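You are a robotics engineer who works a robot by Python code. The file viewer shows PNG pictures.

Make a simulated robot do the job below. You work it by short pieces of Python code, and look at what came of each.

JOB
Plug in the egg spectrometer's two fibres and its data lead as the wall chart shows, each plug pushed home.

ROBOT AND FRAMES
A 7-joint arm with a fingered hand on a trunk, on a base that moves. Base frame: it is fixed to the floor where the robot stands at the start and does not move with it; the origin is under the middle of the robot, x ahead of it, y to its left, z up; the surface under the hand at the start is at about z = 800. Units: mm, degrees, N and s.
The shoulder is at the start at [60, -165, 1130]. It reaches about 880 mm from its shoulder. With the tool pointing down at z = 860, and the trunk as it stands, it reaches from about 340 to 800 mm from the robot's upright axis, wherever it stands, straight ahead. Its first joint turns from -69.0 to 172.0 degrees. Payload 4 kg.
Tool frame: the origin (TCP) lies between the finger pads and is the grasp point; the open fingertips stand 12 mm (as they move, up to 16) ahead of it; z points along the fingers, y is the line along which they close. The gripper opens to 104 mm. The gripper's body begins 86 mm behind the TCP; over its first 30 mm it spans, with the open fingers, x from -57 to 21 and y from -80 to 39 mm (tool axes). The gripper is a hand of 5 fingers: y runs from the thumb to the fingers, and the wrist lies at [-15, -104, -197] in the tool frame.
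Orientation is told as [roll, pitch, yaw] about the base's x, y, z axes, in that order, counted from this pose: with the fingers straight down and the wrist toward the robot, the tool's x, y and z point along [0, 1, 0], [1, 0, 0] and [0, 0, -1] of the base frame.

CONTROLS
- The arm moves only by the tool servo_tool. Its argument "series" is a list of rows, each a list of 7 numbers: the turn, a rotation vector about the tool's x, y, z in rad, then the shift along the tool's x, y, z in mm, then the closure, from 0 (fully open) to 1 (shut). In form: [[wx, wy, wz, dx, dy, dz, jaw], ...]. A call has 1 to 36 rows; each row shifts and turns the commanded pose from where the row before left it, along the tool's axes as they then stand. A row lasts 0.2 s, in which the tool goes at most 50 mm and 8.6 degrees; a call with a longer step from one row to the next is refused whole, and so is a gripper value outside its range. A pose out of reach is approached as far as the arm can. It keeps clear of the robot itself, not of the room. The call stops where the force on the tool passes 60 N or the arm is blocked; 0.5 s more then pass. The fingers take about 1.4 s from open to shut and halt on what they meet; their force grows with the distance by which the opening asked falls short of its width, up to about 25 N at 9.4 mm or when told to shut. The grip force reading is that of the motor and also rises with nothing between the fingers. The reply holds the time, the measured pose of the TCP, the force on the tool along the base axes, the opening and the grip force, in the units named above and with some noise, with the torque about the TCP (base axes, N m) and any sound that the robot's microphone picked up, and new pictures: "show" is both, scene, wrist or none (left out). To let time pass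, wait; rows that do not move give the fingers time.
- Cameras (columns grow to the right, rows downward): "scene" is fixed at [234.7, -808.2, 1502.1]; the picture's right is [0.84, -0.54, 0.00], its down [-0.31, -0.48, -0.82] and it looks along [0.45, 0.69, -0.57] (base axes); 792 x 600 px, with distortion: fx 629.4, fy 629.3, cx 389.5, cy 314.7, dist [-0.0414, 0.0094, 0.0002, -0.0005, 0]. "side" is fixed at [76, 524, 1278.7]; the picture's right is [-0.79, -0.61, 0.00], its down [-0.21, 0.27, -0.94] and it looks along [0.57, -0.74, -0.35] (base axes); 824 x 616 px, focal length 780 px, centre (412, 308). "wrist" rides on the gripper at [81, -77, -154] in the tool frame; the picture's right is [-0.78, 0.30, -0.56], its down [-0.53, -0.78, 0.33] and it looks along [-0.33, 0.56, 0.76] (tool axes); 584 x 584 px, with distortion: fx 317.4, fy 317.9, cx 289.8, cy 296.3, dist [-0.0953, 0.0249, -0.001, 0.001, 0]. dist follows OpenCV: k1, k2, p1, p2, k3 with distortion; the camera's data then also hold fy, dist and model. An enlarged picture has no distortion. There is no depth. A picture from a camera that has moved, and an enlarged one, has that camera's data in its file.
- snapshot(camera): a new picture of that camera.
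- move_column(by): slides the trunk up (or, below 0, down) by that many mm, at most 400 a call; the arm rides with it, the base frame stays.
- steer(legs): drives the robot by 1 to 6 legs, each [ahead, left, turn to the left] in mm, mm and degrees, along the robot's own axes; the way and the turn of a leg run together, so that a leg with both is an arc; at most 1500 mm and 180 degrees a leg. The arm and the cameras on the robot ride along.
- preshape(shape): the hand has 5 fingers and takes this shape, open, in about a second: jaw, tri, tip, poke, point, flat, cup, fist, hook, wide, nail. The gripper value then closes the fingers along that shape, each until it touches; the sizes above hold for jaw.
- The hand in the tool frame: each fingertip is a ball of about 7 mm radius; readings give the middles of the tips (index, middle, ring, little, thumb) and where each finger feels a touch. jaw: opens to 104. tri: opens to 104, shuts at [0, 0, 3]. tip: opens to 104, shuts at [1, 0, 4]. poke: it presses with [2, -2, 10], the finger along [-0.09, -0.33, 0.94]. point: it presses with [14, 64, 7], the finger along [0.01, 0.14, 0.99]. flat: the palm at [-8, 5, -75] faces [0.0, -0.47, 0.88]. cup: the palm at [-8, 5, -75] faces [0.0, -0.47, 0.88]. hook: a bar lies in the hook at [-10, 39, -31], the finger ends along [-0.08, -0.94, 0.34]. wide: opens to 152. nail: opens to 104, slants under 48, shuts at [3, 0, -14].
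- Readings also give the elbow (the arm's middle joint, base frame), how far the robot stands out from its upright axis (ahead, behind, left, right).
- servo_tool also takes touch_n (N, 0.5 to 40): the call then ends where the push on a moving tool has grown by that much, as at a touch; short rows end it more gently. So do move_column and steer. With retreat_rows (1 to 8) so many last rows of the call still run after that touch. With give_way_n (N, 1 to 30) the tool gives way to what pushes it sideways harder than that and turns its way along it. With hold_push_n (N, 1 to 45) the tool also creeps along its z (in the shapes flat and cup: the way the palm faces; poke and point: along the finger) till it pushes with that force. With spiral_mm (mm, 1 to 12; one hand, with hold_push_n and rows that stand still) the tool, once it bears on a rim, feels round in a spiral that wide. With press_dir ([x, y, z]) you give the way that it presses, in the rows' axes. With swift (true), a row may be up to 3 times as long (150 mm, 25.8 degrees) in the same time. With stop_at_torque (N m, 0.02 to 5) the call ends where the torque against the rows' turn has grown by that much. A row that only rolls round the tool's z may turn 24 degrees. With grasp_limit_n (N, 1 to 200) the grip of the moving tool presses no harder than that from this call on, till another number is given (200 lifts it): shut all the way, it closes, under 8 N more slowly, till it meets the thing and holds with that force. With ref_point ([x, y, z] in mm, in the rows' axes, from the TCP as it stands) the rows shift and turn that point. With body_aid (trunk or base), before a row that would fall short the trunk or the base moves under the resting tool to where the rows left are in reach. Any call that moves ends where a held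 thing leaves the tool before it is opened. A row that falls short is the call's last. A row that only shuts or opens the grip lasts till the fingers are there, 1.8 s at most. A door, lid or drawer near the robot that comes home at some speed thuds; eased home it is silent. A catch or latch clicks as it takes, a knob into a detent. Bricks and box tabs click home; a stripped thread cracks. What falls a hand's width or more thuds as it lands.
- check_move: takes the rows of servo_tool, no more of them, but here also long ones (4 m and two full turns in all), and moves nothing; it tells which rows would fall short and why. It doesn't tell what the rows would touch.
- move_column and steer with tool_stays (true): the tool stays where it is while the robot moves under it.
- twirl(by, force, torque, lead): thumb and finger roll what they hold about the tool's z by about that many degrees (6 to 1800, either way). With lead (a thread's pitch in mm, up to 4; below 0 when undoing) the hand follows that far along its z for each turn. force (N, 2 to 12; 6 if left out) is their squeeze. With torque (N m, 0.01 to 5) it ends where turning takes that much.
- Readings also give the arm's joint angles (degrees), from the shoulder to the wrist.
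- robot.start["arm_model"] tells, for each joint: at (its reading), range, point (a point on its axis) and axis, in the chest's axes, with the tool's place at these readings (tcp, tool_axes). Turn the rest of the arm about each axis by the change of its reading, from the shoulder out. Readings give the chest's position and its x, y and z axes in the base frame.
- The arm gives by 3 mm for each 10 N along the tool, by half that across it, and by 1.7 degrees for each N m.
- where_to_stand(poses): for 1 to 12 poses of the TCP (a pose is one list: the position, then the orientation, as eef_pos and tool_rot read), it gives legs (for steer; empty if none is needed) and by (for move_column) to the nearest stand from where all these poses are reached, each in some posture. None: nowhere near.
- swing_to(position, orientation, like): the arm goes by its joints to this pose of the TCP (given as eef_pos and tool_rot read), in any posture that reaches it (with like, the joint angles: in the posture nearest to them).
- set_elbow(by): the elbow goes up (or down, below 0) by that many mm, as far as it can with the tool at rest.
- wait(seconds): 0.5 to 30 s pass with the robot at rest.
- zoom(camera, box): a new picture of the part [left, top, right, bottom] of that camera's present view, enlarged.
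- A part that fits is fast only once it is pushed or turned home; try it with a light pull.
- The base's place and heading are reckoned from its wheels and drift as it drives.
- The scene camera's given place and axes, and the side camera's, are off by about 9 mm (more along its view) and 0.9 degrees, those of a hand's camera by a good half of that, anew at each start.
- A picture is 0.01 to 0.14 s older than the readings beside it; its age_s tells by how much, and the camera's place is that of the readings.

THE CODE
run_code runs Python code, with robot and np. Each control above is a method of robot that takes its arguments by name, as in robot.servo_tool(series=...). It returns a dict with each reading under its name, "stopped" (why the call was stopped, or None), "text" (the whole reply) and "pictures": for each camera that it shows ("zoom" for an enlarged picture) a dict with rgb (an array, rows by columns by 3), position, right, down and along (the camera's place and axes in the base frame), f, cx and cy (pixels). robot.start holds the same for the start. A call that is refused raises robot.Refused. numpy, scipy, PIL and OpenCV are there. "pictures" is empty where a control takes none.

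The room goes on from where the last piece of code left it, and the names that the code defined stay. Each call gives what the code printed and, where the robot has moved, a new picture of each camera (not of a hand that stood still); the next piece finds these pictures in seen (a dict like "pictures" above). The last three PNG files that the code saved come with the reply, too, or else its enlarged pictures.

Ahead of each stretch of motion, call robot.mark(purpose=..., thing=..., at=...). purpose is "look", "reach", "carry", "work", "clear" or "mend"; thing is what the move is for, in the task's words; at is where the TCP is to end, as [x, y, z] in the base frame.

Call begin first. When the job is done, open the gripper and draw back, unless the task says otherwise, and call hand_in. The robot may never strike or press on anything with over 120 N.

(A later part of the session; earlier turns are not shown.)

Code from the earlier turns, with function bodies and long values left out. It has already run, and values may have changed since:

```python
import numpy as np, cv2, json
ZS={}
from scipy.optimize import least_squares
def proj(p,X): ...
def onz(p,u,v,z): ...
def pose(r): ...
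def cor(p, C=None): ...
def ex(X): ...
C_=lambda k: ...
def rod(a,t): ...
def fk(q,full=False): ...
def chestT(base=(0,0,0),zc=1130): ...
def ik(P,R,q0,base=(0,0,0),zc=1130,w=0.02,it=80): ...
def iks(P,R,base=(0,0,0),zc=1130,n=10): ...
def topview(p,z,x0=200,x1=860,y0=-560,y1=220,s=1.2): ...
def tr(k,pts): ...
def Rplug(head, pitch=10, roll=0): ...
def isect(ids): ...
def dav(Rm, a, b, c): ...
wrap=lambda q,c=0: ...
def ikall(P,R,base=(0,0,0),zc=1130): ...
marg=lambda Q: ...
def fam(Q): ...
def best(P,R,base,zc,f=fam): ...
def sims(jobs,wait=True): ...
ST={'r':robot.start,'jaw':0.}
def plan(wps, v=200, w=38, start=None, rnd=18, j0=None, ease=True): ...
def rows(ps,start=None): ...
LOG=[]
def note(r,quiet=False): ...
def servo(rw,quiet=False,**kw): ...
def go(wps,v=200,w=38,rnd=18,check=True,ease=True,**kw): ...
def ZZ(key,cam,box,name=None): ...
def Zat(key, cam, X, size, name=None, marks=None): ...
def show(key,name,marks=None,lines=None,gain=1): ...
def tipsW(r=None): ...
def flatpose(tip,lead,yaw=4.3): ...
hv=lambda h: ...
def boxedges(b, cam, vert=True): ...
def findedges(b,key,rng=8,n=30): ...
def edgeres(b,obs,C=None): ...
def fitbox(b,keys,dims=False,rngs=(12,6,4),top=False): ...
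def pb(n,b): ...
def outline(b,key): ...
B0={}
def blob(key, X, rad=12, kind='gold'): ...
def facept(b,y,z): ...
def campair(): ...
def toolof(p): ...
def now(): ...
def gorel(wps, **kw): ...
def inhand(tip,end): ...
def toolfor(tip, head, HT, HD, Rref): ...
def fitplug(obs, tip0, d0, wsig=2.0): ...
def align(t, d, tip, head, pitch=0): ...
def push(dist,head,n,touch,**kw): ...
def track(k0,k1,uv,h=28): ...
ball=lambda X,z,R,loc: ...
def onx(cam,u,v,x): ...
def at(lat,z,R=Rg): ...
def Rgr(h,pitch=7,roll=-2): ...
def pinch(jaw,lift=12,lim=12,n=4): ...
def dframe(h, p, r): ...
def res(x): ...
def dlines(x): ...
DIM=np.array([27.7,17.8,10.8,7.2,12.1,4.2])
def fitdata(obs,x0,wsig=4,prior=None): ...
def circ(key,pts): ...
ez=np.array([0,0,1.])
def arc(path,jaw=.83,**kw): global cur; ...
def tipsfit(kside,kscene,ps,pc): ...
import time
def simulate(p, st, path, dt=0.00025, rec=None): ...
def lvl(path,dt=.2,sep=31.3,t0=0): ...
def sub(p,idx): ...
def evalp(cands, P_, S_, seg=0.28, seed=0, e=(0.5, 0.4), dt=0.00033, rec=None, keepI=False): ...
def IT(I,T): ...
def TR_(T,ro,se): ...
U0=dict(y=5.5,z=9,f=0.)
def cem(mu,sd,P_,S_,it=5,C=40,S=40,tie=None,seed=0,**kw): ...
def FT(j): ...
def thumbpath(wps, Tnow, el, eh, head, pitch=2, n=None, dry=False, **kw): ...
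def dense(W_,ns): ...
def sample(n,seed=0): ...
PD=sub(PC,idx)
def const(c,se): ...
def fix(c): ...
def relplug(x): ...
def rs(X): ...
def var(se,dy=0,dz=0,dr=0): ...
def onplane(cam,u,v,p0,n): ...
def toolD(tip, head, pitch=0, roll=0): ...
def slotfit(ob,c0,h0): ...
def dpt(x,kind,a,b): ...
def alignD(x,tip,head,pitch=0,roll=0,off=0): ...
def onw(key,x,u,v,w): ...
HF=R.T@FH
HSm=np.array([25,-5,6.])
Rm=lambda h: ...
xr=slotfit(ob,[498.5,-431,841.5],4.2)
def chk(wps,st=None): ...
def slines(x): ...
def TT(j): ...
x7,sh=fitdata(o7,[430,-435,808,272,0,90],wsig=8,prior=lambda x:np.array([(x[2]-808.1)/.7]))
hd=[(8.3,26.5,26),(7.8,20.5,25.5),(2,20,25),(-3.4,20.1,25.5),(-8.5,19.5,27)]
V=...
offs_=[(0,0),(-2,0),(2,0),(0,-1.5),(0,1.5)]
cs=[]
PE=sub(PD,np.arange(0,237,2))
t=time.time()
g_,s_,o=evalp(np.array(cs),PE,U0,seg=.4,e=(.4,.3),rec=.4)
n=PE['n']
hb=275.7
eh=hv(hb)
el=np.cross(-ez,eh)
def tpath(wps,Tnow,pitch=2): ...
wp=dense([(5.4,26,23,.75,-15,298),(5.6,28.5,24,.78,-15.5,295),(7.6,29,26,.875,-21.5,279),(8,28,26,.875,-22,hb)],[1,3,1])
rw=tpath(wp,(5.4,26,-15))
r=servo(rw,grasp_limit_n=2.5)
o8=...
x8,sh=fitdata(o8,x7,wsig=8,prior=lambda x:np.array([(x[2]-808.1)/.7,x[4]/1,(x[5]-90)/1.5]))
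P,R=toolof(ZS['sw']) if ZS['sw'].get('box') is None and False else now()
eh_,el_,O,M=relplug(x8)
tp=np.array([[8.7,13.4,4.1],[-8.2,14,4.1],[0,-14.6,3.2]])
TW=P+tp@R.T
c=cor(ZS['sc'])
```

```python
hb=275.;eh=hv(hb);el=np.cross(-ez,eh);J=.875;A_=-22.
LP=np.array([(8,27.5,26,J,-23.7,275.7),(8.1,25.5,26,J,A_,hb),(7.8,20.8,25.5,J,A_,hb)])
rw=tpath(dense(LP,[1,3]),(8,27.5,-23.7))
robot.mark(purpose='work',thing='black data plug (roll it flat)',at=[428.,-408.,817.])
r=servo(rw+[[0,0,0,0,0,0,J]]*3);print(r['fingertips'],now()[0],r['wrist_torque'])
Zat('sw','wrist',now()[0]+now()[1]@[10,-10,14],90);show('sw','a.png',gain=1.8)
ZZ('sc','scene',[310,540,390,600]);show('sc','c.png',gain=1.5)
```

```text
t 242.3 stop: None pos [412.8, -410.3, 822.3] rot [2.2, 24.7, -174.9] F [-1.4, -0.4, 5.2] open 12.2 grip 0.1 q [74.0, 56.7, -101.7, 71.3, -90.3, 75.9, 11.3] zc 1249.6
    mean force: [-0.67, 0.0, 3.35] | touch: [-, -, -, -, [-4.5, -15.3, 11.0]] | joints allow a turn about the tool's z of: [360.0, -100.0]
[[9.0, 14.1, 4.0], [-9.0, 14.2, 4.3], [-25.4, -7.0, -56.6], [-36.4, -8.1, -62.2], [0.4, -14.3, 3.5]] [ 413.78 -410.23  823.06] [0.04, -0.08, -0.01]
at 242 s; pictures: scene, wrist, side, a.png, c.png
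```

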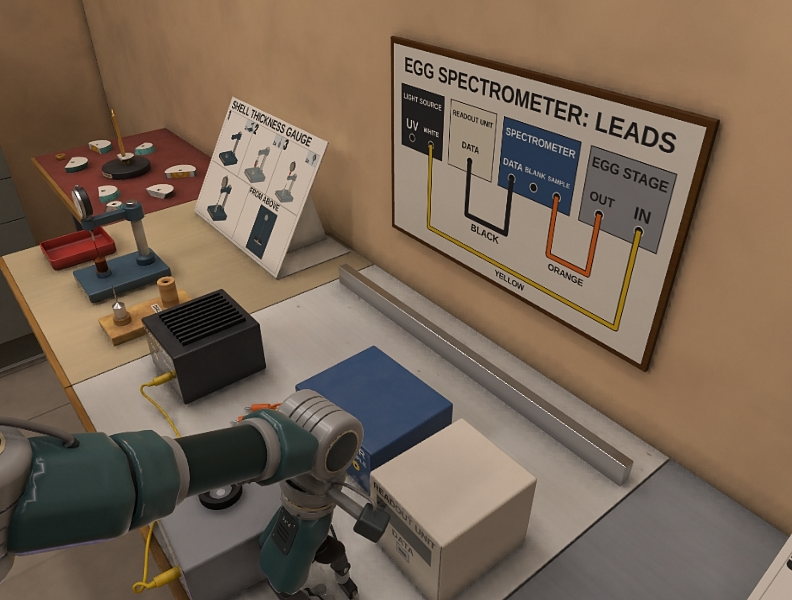

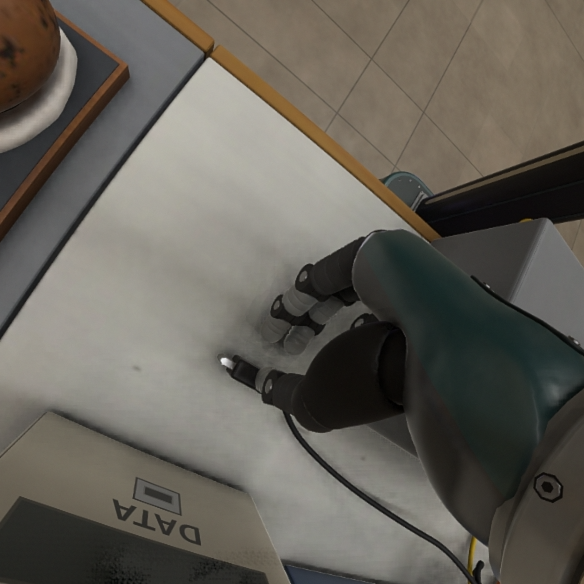

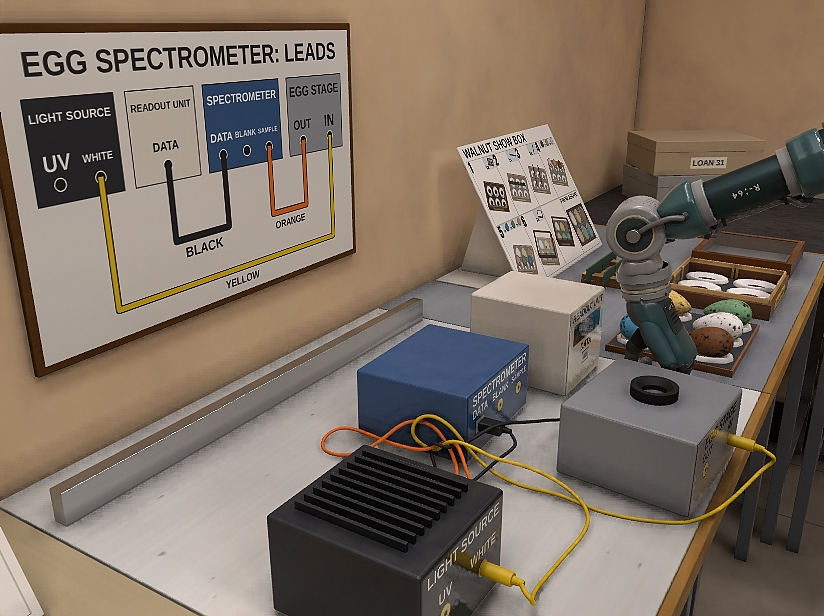

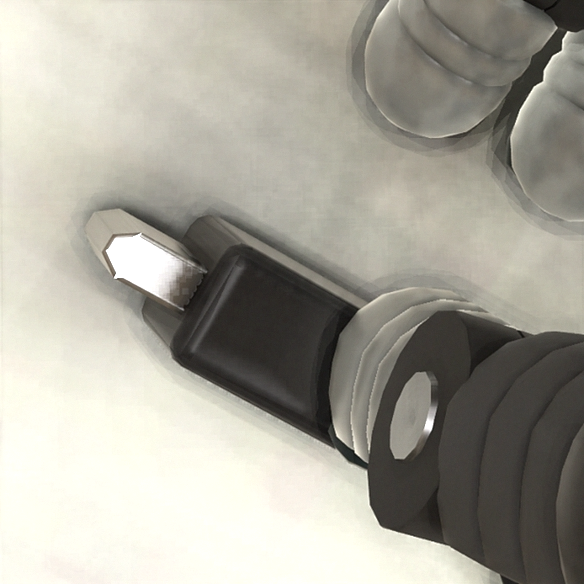

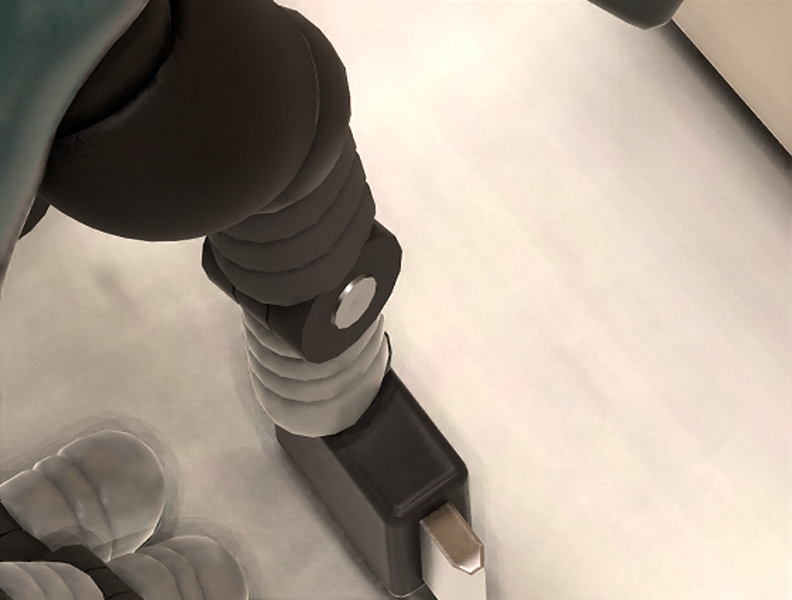

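```python
for i in (62,65,66): print(i,LOG[i].get('touch'),LOG[i].get('mean force'))
c=cor(ZS['sc']);Xt=onz(c,315,373,O[2]+24.3);print('thumb',(M@(Xt-O)).round(1))
y0=float(np.clip((M@(Xt-O))[1],6,8.5))
LP=np.array([(y0,20.8,25.5),(2,19.8,25.5),(-3.4,19.8,26)]);LP=np.c_[LP,[J]*3,[A_]*3,[hb]*3]
r=servo(tpath(dense(LP,[2,2]),(y0,20.8,A_)));print(r['fingertips'],now()[0],r['wrist_torque'])
Zat('sw','wrist',now()[0]+now()[1]@[10,-10,14],90);show('sw','a.png',gain=1.8)
ZZ('sc','scene',[310,540,390,600]);show('sc','c.png',gain=1.5)
```

```text
62 [None, None, None, None, [-3.6, -16.0, 11.5]] [-0.41, 0.57, 2.76]
65 [None, None, None, None, [0.1, -11.8, 6.9]] None
66 [[0.6, 10.0, 4.1], None, None, None, [-0.1, -7.9, 3.3]] None
thumb [-18.6   9.1  24.3]
t 243.7 stop: None pos [426.1, -408.8, 820.2] rot [1.9, 24.8, -175.1] F [0.7, -1.0, 1.7] open 16.8 grip 0.1 q [73.8, 54.8, -101.2, 68.3, -89.7, 76.0, 10.0] zc 1248.8
    touch: [-, -, -, -, [0.2, -11.2, 5.5]] | joints allow a turn about the tool's z of: [360.0, -100.0]
[[9.0, 14.1, 4.0], [-9.0, 14.2, 4.3], [-25.4, -7.0, -56.6], [-36.4, -8.1, -62.2], [0.1, -15.7, 2.8]] [ 426.42 -409.34  821.28] [-0.02, -0.04, -0.01]
at 244 s; pictures: scene, wrist, side, a.png, c.png
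```

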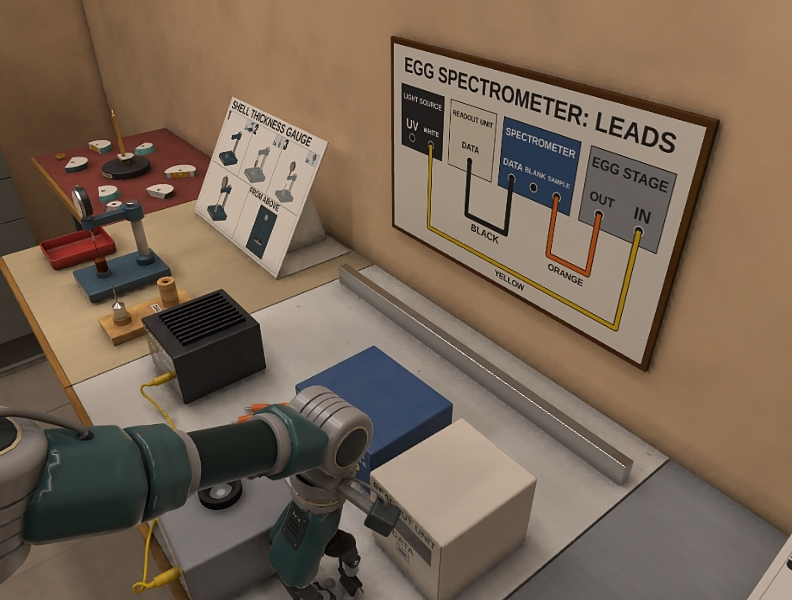

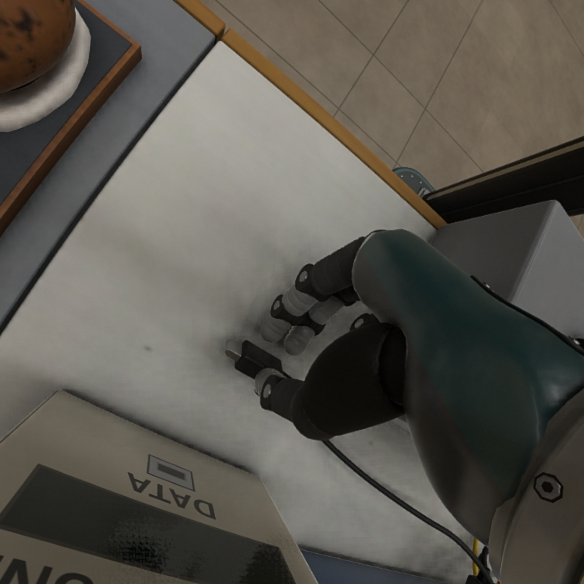

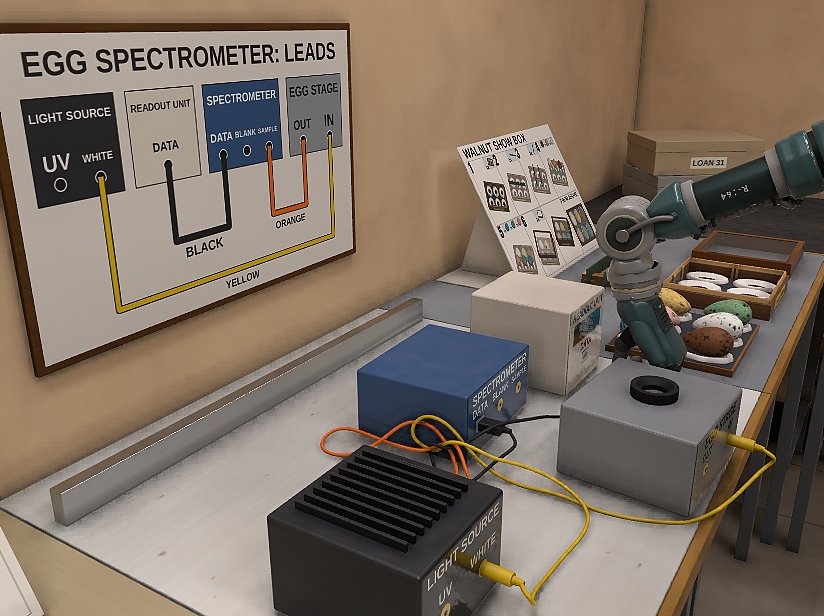

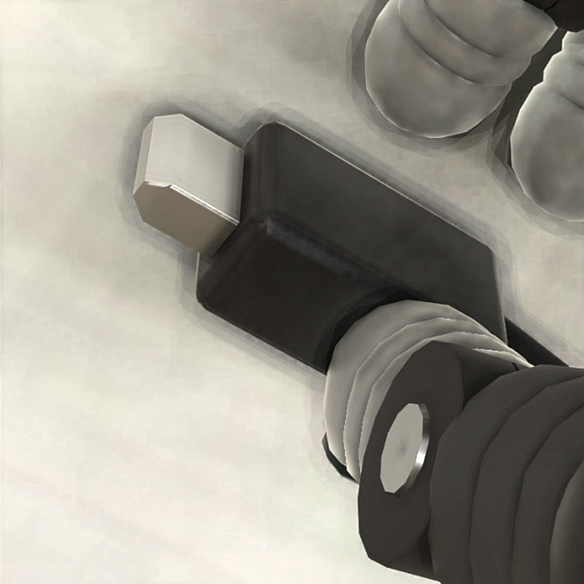

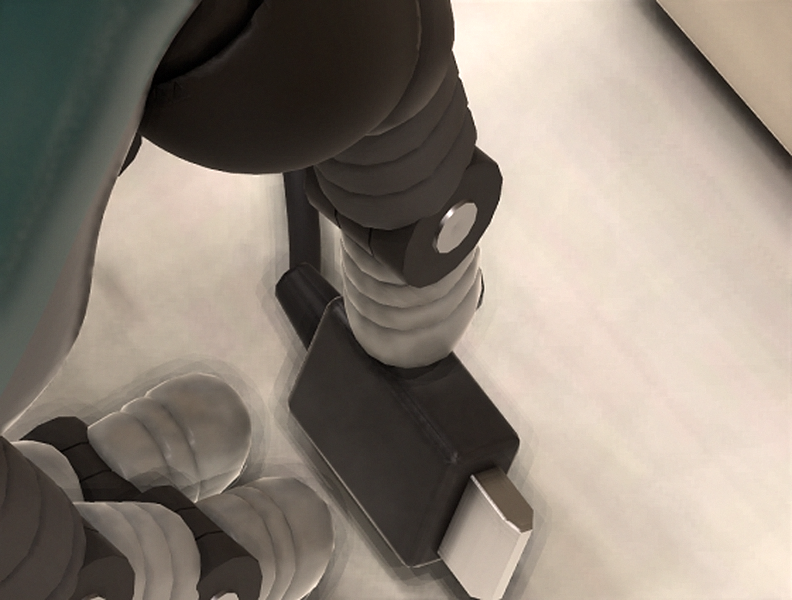

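```python
o9=[('sw','b0',1,1,262,219),('sw','b0',1,-1,194,302),('sw','b0',-1,1,268,119),('sw','b1',-1,1,495,245),('sw','s0',1,1,239,223),('sw','s0',1,-1,212,254),('sw','s0',-1,1,243,149),('sw','s1',1,1,171,185),('sw','s1',1,-1,144,219),('sw','s1',-1,1,180,114),
('sc','b0',1,1,452,460),('sc','b0',1,-1,524,440),('sc','b0',-1,1,412,570),('sc','b1',-1,1,286,405),('sc','b1',1,1,332,298),('sc','s0',1,1,471,475),('sc','s0',1,-1,498,466),('sc','s0',-1,1,440,552),('sc','s1',1,1,505,518),('sc','s1',1,-1,532,508),('sc','s1',-1,1,475,598)]
def pz(x):
    F=dframe(*x[3:6]);return np.array([((x[:3]+F@[0,-8.9,-5.4])[2]-799.2)/.5,x[4]/2])
x9,sh=fitdata(o9,np.r_[x8[:5],50],wsig=8,prior=lambda x:np.array([(x[2]-(799.2+8.9*np.sin(np.radians(x[5]))+5.4*np.cos(np.radians(x[5]))))/.5,x[4]/2]))
F=dframe(*x9[3:6]);print('corners',[(x9[:3]+F@[0,a,b]).round(1) for a in (-8.9,8.9) for b in (-5.4,5.4)])
P,R=now();tp=np.array([[8.7,13.8,4.1],[-8.6,14.2,4.2],[0,-15.5,3.]]);TW=P+tp@R.T
c=cor(ZS['sc'])
for H in (21,22.5,24):
    s=least_squares(lambda d:np.r_[(proj(c,TW+d)-[[280,532],[198,428],[408,303]]).ravel()/4,((TW[2]+d-O)[2]-H)*5],[0,0,0]);print(H,((TW+s.x-O)@M.T).round(1).tolist(),s.fun.round(1),'in plug',(F.T@(TW[2]+s.x-x9[:3])).round(1))
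print('wrist',((TW-sh-O)@M.T).round(1),(F.T@(TW[2]-sh-x9[:3])).round(1))
print('plug centre',M@(x9[:3]-20*F[:,0]-O))
show('sc','c.png',marks=np.r_[TW-sh],lines=dlines(x9),gain=1.5)
```

```text
shoulder [ 435.92 -428.73  809.58] head,pitch,roll [273.98   0.68  63.69] +- [0.17 0.29 0.5  0.44 0.59 0.68] wrist shift [ 3.43 -0.72  4.61] rms 0.72 max 2.0
corners [array([ 436.8, -428.8,  799.2]), array([ 427.2, -429.4,  804. ]), array([ 444.7, -428.1,  815.2]), array([ 435. , -428.7,  819.9])]
21 [[-12.9, 19.3, 8.0], [-30.1, 19.6, 7.2], [-21.9, -6.9, 21.0]] [-0.4  0.3  0.1  1.4  0.4 -1.8 -0. ] in plug [-21.6  12.8  -1.3]
22.5 [[-12.0, 19.8, 9.5], [-29.3, 20.0, 8.7], [-21.0, -6.4, 22.5]] [-0.5  0.4  0.   1.4  0.4 -1.9 -0. ] in plug [-20.8  13.9  -0.2]
24 [[-11.2, 20.2, 11.0], [-28.5, 20.5, 10.2], [-20.2, -6.0, 24.0]] [-0.5  0.5 -0.   1.4  0.5 -1.9 -0. ] in plug [-19.9  15.    0.9]
wrist [[-12.3  22.3   8.2]
 [-29.5  22.5   7.4]
 [-21.3  -3.9  21.2]] [-21.   11.7   1.5]
plug centre [-20.16  -0.06  10.14]
at 244 s; pictures: c.png
```

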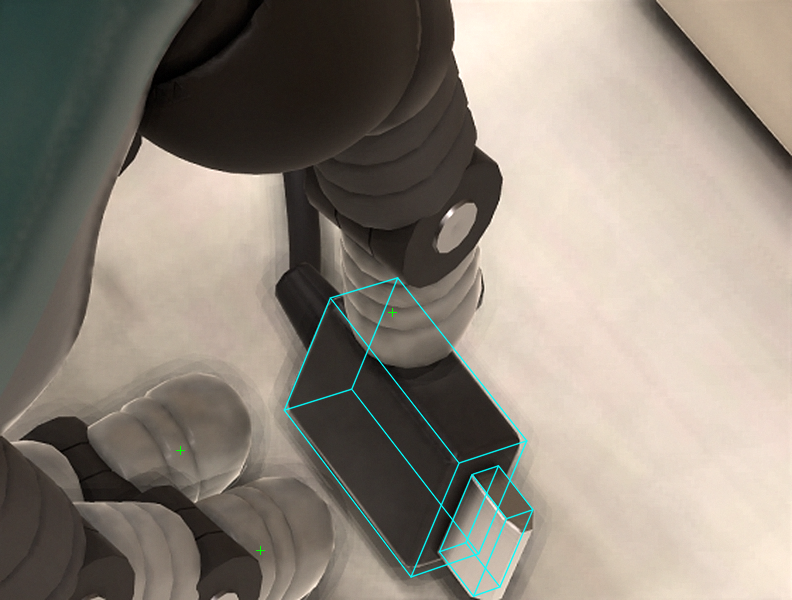

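```python
f0=np.radians(26);U1=dict(y=-9*np.sin(f0)+5.5*np.cos(f0),z=9*np.cos(f0)+5.5*np.sin(f0),f=f0)
st_=(-5.4,22.7,26)
V={'a':[st_,(-6.5,19.5,26),(-9,18.5,25),(-11.7,16.2,19),(-14.4,13,10),(-19.5,9.8,4),(-10,8.5,0)],
'b':[st_,(-5.6,19.5,26),(-7.5,18,23),(-10,15.5,17),(-13,13,10),(-18,9.8,4),(-10,8.5,0)],
'c':[st_,(-7,20.5,27),(-10,19.3,26),(-13,16.7,19),(-16,13.2,10),(-20,9.8,4),(-10,8.5,0)],
'd':[st_,(-6,19,24),(-8,16.5,19),(-11,14.5,14),(-15,12,8),(-19,9.8,4),(-10,8.5,0)],
'e':[st_,(-6,19.5,27),(-9,18.5,27),(-12.5,17.5,23),(-16,14,13),(-20,9.8,4),(-10,8.5,0)]}
offs_=[(0,0),(-1.5,0),(1.5,0),(0,-1.5),(0,1.5)]
cs=[]
for k,v in V.items():
    for dy,dz in offs_:
        c=np.c_[np.array(v,float),[28]*6+[26]];c[1:,0]+=dy;c[1:5,1]+=dz;cs.append(c)
g_,s_,o=evalp(np.array(cs),PE,U1,seg=.4,e=(.4,.25),rec=.4)
for k,gg in zip(V,g_.reshape(len(V),-1)): print(k,gg.round(2))
n=PE['n']
for j,k in enumerate(V):
    print(k,[np.percentile(f[j*5*n:j*5*n+n],[10,50,90]).round().tolist() for t,y,z,f in o['rec']][1:],np.percentile(o['fmax'][1][j*5*n:j*5*n+n],[50,90]))
```

```text
a [0.86 0.87 0.86 0.96 0.75]
b [0.82 0.88 0.72 0.96 0.5 ]
c [0.83 0.81 0.84 0.93 0.81]
d [0.76 0.83 0.71 0.97 0.39]
e [0.82 0.79 0.81 0.97 0.81]
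a [[31.0, 32.0, 47.0], [40.0, 49.0, 53.0], [53.0, 58.0, 62.0], [64.0, 69.0, 73.0], [76.0, 81.0, 83.0], [76.0, 83.0, 86.0]] [ 7.99 11.5 ]
b [[28.0, 30.0, 41.0], [35.0, 46.0, 53.0], [55.0, 59.0, 62.0], [65.0, 69.0, 72.0], [75.0, 80.0, 83.0], [75.0, 82.0, 85.0]] [ 8.08 11.5 ]
c [[32.0, 33.0, 45.0], [42.0, 47.0, 50.0], [52.0, 57.0, 60.0], [64.0, 69.0, 72.0], [75.0, 81.0, 84.0], [76.0, 84.0, 86.0]] [ 7.99 11.5 ]
d [[30.0, 31.0, 48.0], [38.0, 55.0, 58.0], [60.0, 63.0, 67.0], [69.0, 73.0, 76.0], [70.0, 81.0, 86.0], [69.0, 82.0, 85.0]] [ 8.3 11.5]
e [[30.0, 31.0, 45.0], [40.0, 48.0, 52.0], [50.0, 54.0, 57.0], [62.0, 67.0, 70.0], [70.0, 81.0, 83.0], [68.0, 83.0, 86.0]] [ 7.99 11.5 ]
at 244 s; pictures: none, as the robot has not moved
```

```python
LP=np.array([(-5.4,22.7,26),(-6.3,18.5,24.5),(-9,17.3,23),(-11.7,15,18),(-14.4,12.2,11),(-18.5,9.8,6)]);LP=np.c_[LP,[J]*6,[A_]*6,[hb]*6]
r=servo(tpath(dense(LP,[2,2,2,2,3]),(-5.4,22.7,A_)));print(r['fingertips'],now()[0],r['wrist_torque'])
Zat('sw','wrist',now()[0]+now()[1]@[10,-3,8],90);show('sw','a.png',gain=1.8)
ZZ('sc','scene',[315,540,395,600]);show('sc','c.png',gain=1.5)
```

```text
t 246.5 stop: None pos [437.2, -408.4, 814.2] rot [1.8, 5.0, -175.1] F [-0.2, -1.6, 3.4] open 14.8 grip 2.7 q [71.3, 31.7, -102.9, 27.6, -83.9, 96.6, -8.7] zc 1248.8
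    touch: [[6.7, 13.0, 8.5], [-7.5, 7.7, 2.6], -, -, [-0.4, -9.2, 2.7]] | joints allow a turn about the tool's z of: [10.0, -200.0]
[[9.1, 15.0, 3.5], [-9.0, 14.2, 4.3], [-24.9, -5.8, -59.1], [-36.7, -6.5, -64.0], [0.1, -15.7, 2.8]] [ 437.96 -408.52  813.27] [-0.07, 0.08, 0.07]
at 246 s; pictures: scene, wrist, side, a.png, c.png
```

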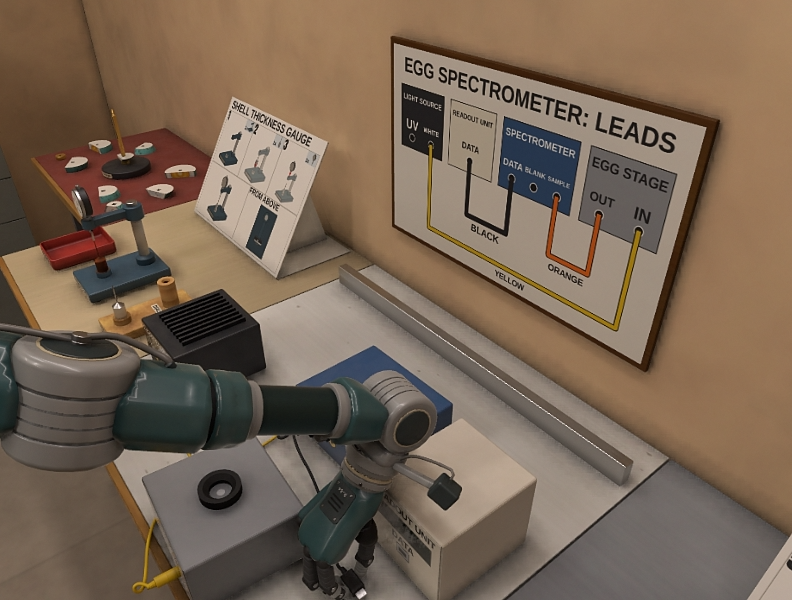

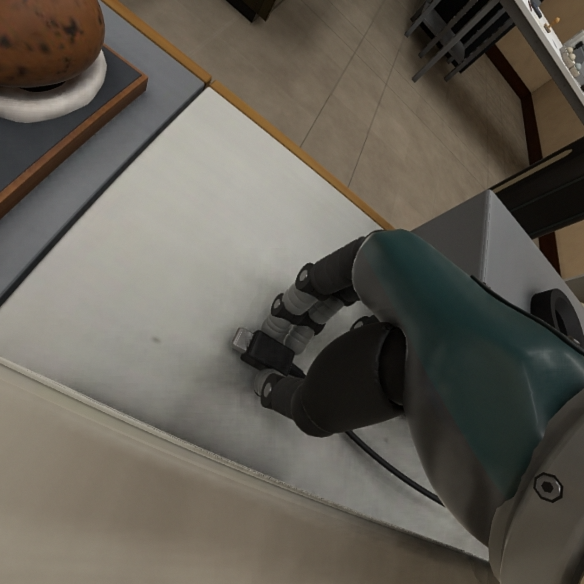

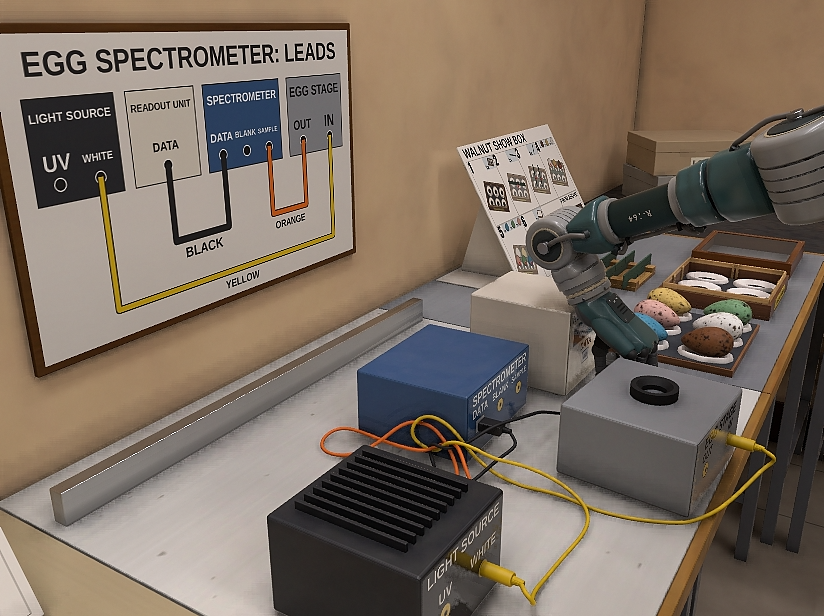

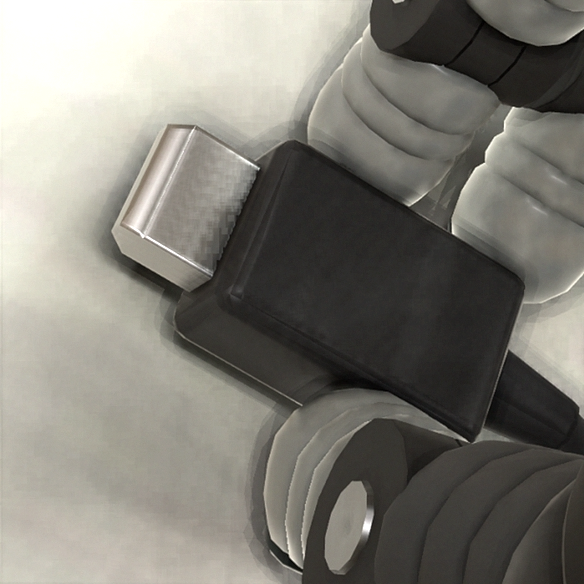

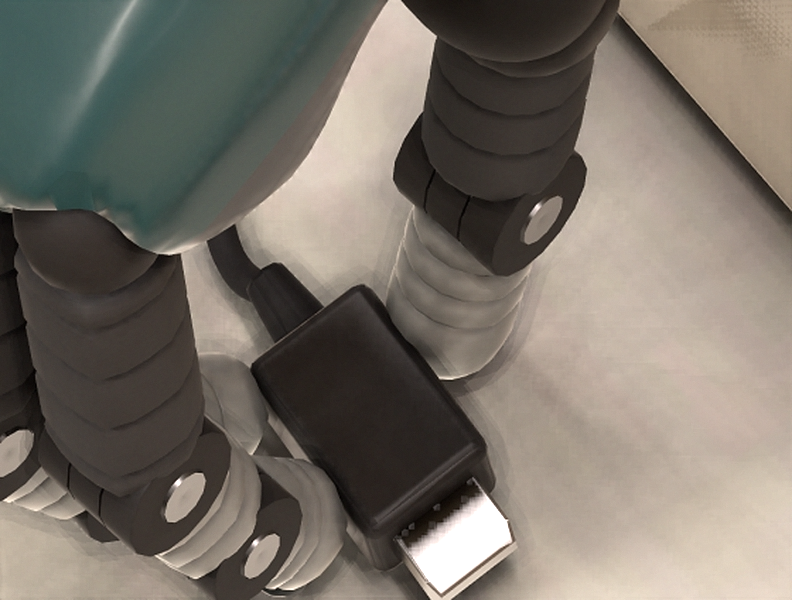

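```python
o10=[('sw','b0',1,1,224,300),('sw','b0',-1,1,291,138),('sw','b1',-1,1,527,282),('sw','b1',1,1,474,443),('sw','b0',1,-1,171,335),('sw','s0',1,1,211,275),('sw','s0',-1,1,260,168),('sw','s1',1,1,142,235),('sw','s1',-1,1,195,126),('sw','s0',1,-1,188,292),('sw','s1',1,-1,121,252),
('sc','b0',1,1,488,444),('sc','b0',-1,1,371,536),('sc','b1',-1,1,248,364),('sc','b1',1,1,365,281),('sc','b0',-1,-1,383,575),('sc','s0',1,1,472,479),('sc','s0',-1,1,397,537),('sc','s1',1,1,507,520)]
x10,sh=fitdata(o10,np.r_[440,-429,805,275,0,0],wsig=8,prior=lambda x:np.array([(x[2]-(799.2+8.9*abs(np.sin(np.radians(x[5])))+5.4*np.cos(np.radians(x[5]))))/1.]))
F=dframe(*x10[3:6]);P,R=now();print('in tool',R.T@(x10[:3]+sh-P));print((R.T@F).round(3))
tp=np.array([[9,14.8,3.8],[-8.8,14.2,4.2],[0,-15.7,2.9]]);TW=P+tp@R.T
print('tips in plug',((TW-sh-x10[:3])@F).round(1))
show('sc','c.png',marks=np.r_[TW-sh],lines=dlines(x10),gain=1.5);show('sw','a.png',marks=TW,lines=[l+sh for l in dlines(x10)],gain=1.8)
print(HSm,HF.round(3))
```

```text
shoulder [ 438.46 -428.36  805.72] head,pitch,roll [272.57  -1.68   9.9 ] +- [0.3  0.56 0.99 0.37 0.79 1.11] wrist shift [ 4.01 -0.2   3.17] rms 1.01 max 2.3
in tool [20.2  -2.37  5.22]
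[[ 1.    0.05  0.05]
 [ 0.04 -0.99  0.09]
 [ 0.06 -0.08 -0.99]]
tips in plug [[-10.5 -17.5   2.3]
 [-28.3 -17.8   0.9]
 [-20.9  12.5   0.1]]
[25. -5.  6.] [[ 0.99 -0.1   0.09]
 [-0.11 -0.99  0.11]
 [ 0.08 -0.12 -0.99]]
at 246 s; pictures: c.png, a.png
```

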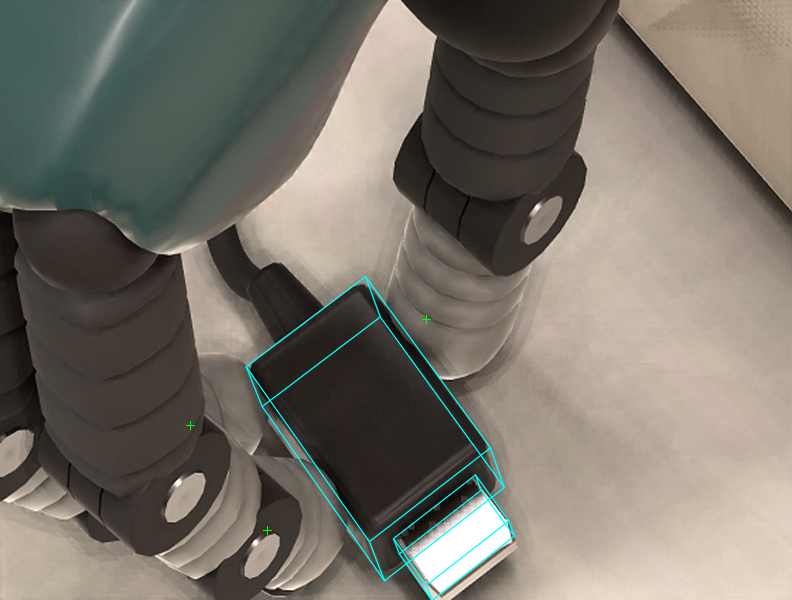

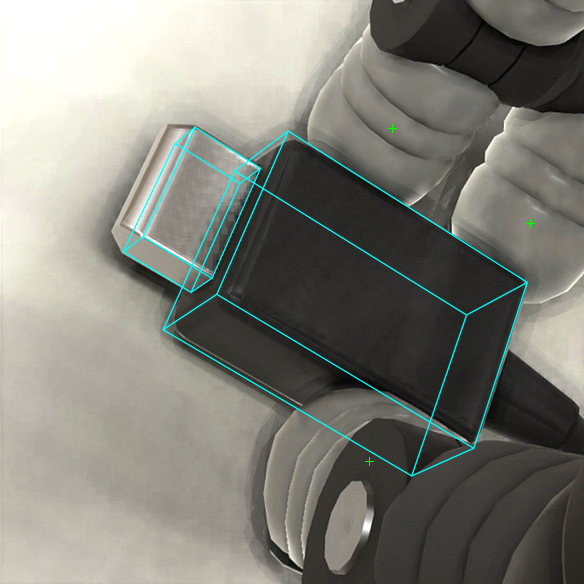

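```python
robot.mark(purpose='carry',thing='black data plug, to the readout DATA socket',at=[458.,-435.,846.])
r=servo([[0,0,0,0,0,0,1.]]*2,grasp_limit_n=11);print(r['fingertips'])
P,R=now();hR=xr[3];nR=hv(hR)
Pt=xr[:3]-nR*40+[3,0,6]
r=gorel([(P+[-2,-1,14],Rgr(276,2,4),1.),([437,-420,846],Rgr(312,3,0),1.),([449,-432,848],Rgr(348,4,-3),1.),(Pt,Rgr(360+hR-1,5,-4),1.)],v=70,w=32,rnd=8,check=True);print(r['fingertips'],now()[0])
def lookD(k):
    P,R=now();X=P+R@[22,-3,5]
    Zat(k+'w','wrist',X,100);show(k+'w','a.png',gain=1.5)
    Zat(k+'c','scene',X+[2,0,0],64);show(k+'c','b.png',gain=1.3)
    Zat(k+'s','side',X+[2,0,0],70);show(k+'s','c.png',gain=1.3)
lookD('u')
```

```text
t 247.5 stop: None pos [437.5, -407.9, 814.1] rot [1.8, 5.0, -175.0] F [-1.4, -0.9, 2.7] open 14.8 grip 11.1 q [71.3, 31.7, -102.9, 27.7, -84.0, 96.6, -8.6] zc 1249.7
    mean force: [-0.78, -0.78, 3.08] | touch: [[9.2, 10.3, 5.3], [-8.9, 8.6, 2.7], -, -, [-0.5, -8.7, 2.9]] | joints allow a turn about the tool's z of: [10.0, -200.0]
[[8.4, 13.9, 3.7], [-9.4, 12.9, 3.5], [-24.8, -4.9, -64.5], [-37.0, -6.1, -69.5], [0.9, -14.1, 3.4]]
t 251.0 stop: None pos [460.8, -436.2, 847.2] rot [4.8, -4.0, -86.5] F [0.1, 1.3, -0.2] open 14.9 grip 11.2 q [86.1, 49.9, -123.2, 78.0, -125.6, 73.7, -46.2] zc 1249.6
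    touch: [[9.7, 9.8, 3.5], [-9.2, 7.4, 2.4], -, -, [0.4, -9.8, 3.3]] | joints allow a turn about the tool's z of: [80.0, -90.0]
[[8.4, 13.9, 3.7], [-8.6, 12.8, 1.8], [-24.8, -4.9, -64.5], [-37.4, -5.8, -70.9], [-0.1, -15.2, 2.9]] [ 461.45 -435.39  846.81]
at 252 s; pictures: scene, wrist, side, a.png, b.png, c.png
```

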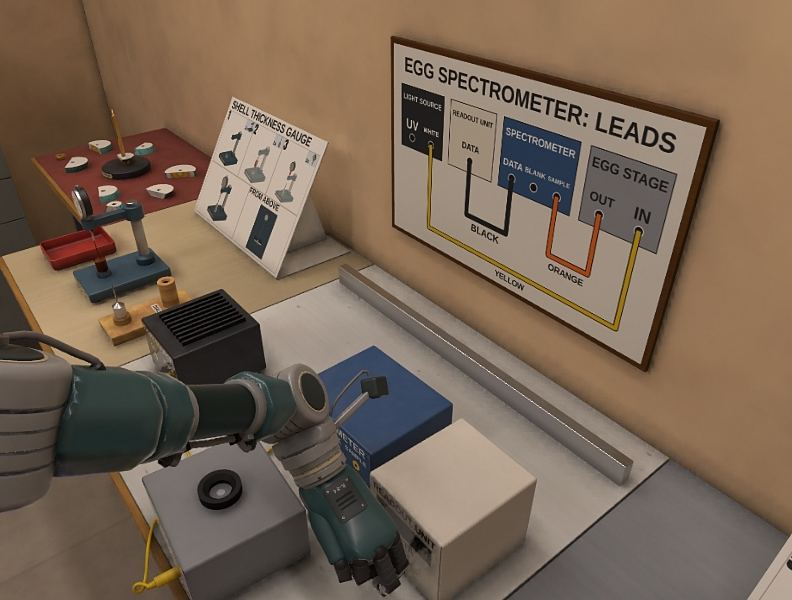

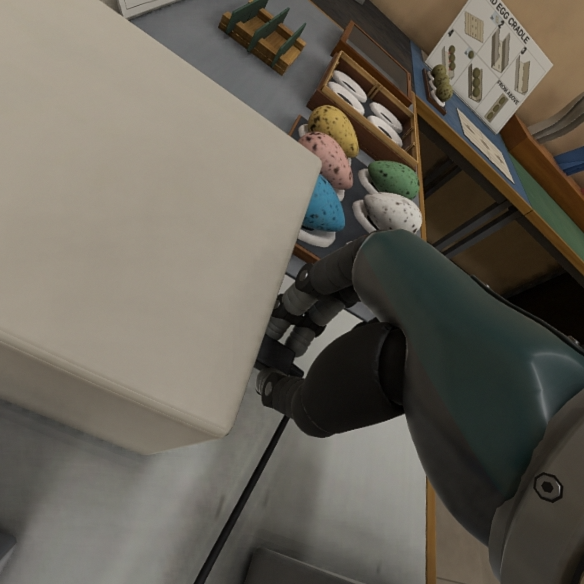

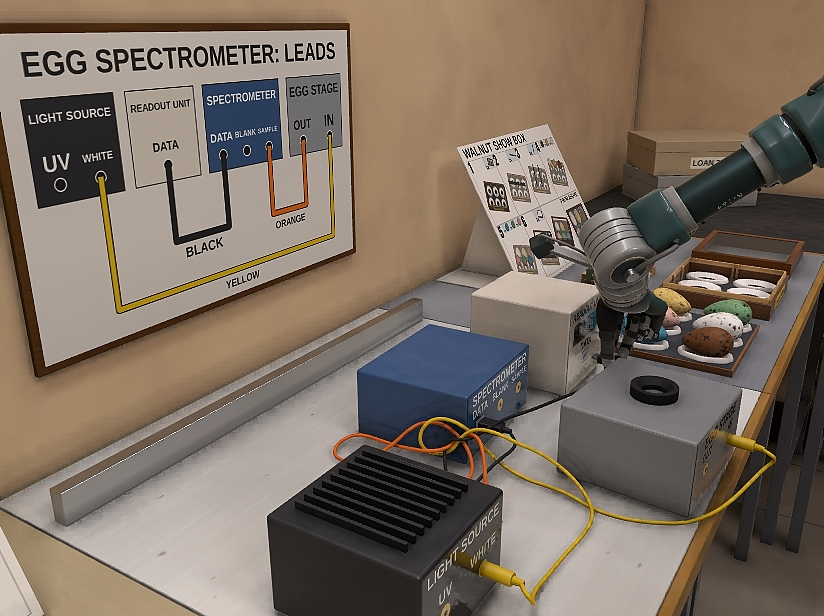

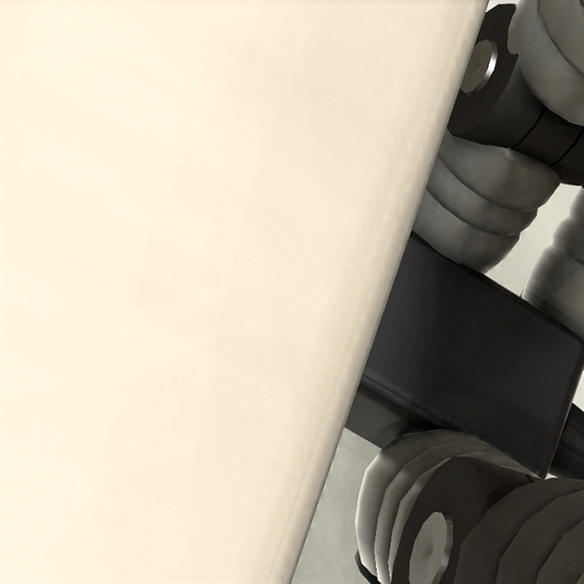

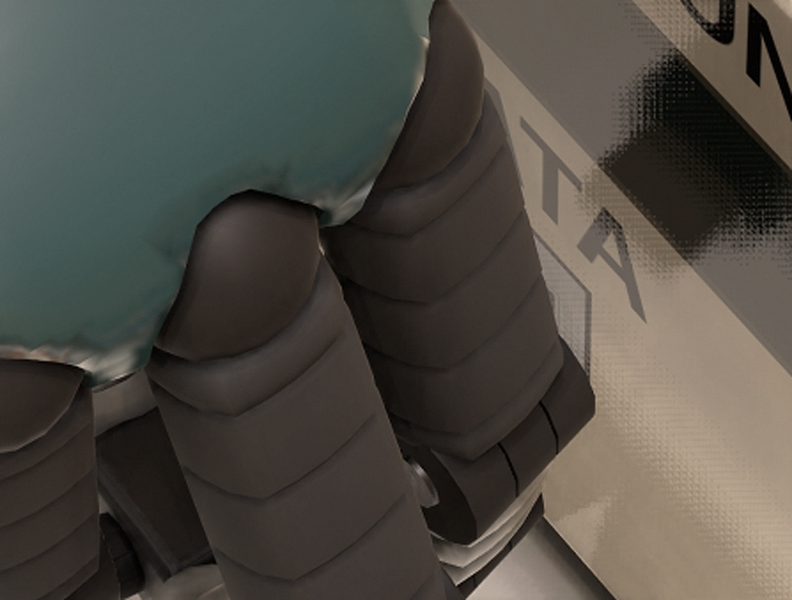

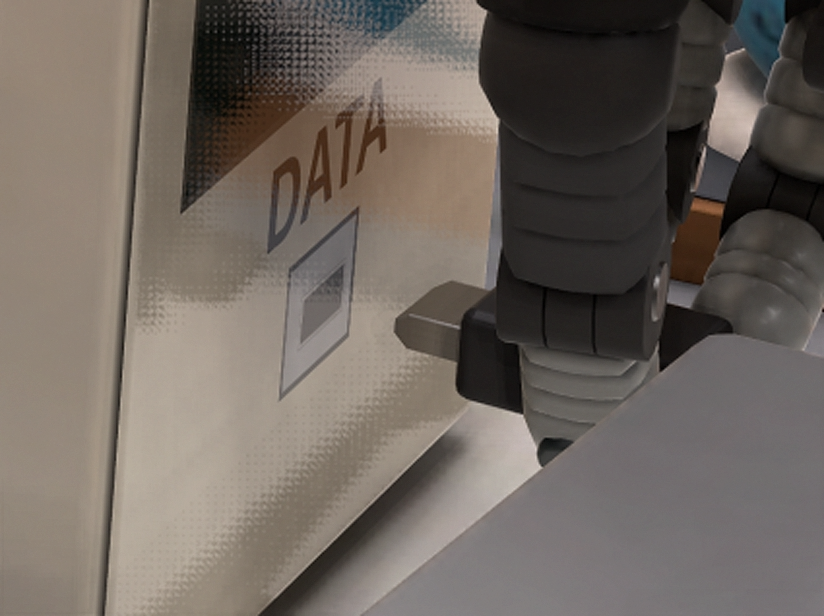

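```python
P,R=now();X=P+R@[0,-3,3]
Zat('uc2','scene',X,50);show('uc2','b.png',gain=2.2)
Zat('uw2','wrist',X+R@[-2,0,0],80);show('uw2','a.png',gain=2.0)
r=robot.snapshot(camera='wrist');ZZ('uw3','wrist',[20,90,400,470]);show('uw3','c.png',gain=1.1)
print([ (k,type(v)) for k,v in B0['read'].items()])
```

```text
[('c', <class 'numpy.ndarray'>), ('yaw', <class 'numpy.float64'>), ('d', <class 'list'>), ('top', <class 'numpy.float64'>), ('n', <class 'tuple'>), ('obs', <class 'list'>)]
at 252 s; pictures: b.png, a.png, c.png
```

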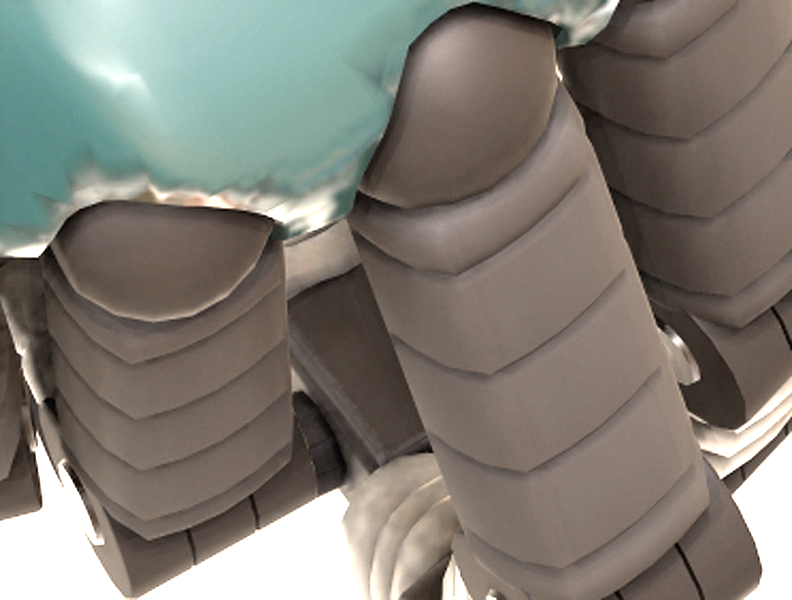

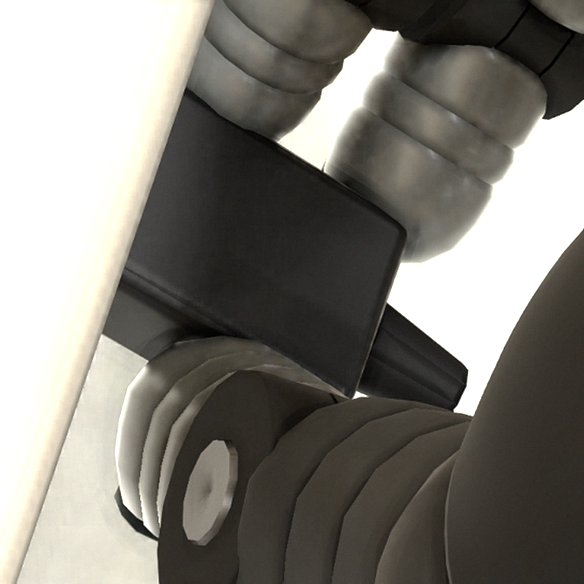

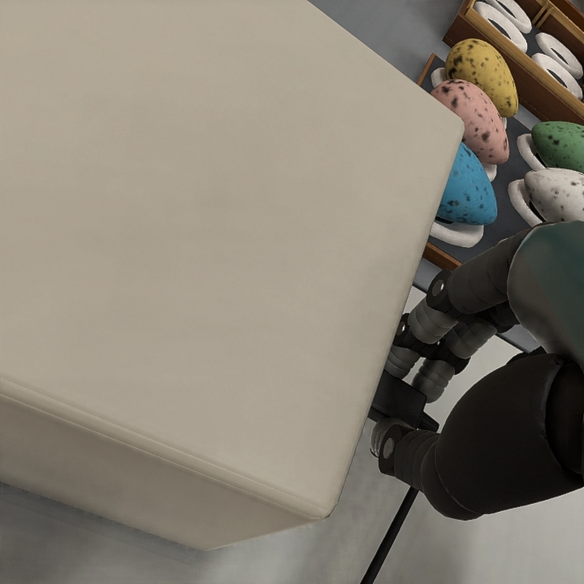

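```python
def edge_res(key,x,ka,kb,pts,sig=3):
    c=cor(ZS[key]);xx=np.r_[x[:6],DIM];s_=x[6:9] if ZS[key]['cam']=='wrist' else 0
    A,B=proj(c,np.array([dpt(xx,*ka)+s_,dpt(xx,*kb)+s_]));n=np.array([B[1]-A[1],A[0]-B[0]]);n/=np.linalg.norm(n)
    return [(np.array(p)-A)@n/sig for p in pts]
oA=[('us','s0',1,1,459,326),('us','s1',1,1,409,312),('us','s1',-1,1,448,280),('us','s0',-1,1,493,291),('us','s0',1,-1,457,362),('us','s1',1,-1,406,347),('us','b0',1,1,462,311),('us','b0',1,-1,455,396),('us','b1',-1,1,735,321),
('uc2','b1',-1,1,381,465),('uw2','b1',-1,1,410,226),('uw2','b1',1,1,356,399),('uw2','sr',0,0,464,392)]
def pr(x): return np.r_[edge_res('uw2',x,('b0',-1,1),('b1',-1,1),[(185,87)]),edge_res('uw2',x,('b0',1,-1),('b1',1,-1),[(101,334)]),edge_res('uc2',x,('b0',1,1),('b1',1,1),[(290,298),(358,266)],5),edge_res('uc2',x,('b1',-1,1),('b1',1,1),[(292,340)],6)]
xA,sh=fitdata(oA,[481,-434,842,4,0,0],wsig=6,prior=pr)
F=dframe(*xA[3:6]);tipA=xA[:3]+10*F[:,0];lR=np.cross(ez,nR);MR=np.array([nR,lR,ez]);print('tip rel slot',MR@(tipA-xr[:3]))
P,R=now();print('in tool',R.T@(xA[:3]+sh-P));print((R.T@F).round(3))
show('us','c.png',lines=dlines(xA)+slines(xr),gain=1.3);show('uc2','b.png',lines=dlines(xA),gain=2.2);show('uw2','a.png',lines=[l+sh for l in dlines(xA)],gain=2.)
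```

```text
shoulder [ 479.64 -436.25  841.65] head,pitch,roll [ 2.13  0.87 -0.93] +- [0.13 0.3  0.16 0.5  0.61 0.86] wrist shift [-0.09  3.02 -0.26] rms 1.81 max 4.6
tip rel slot [-8.96 -2.93  0.72]
in tool [17.77 -1.58  6.72]
[[ 1.    0.03  0.07]
 [ 0.02 -1.    0.05]
 [ 0.07 -0.05 -1.  ]]
at 252 s; pictures: c.png, b.png, a.png
```

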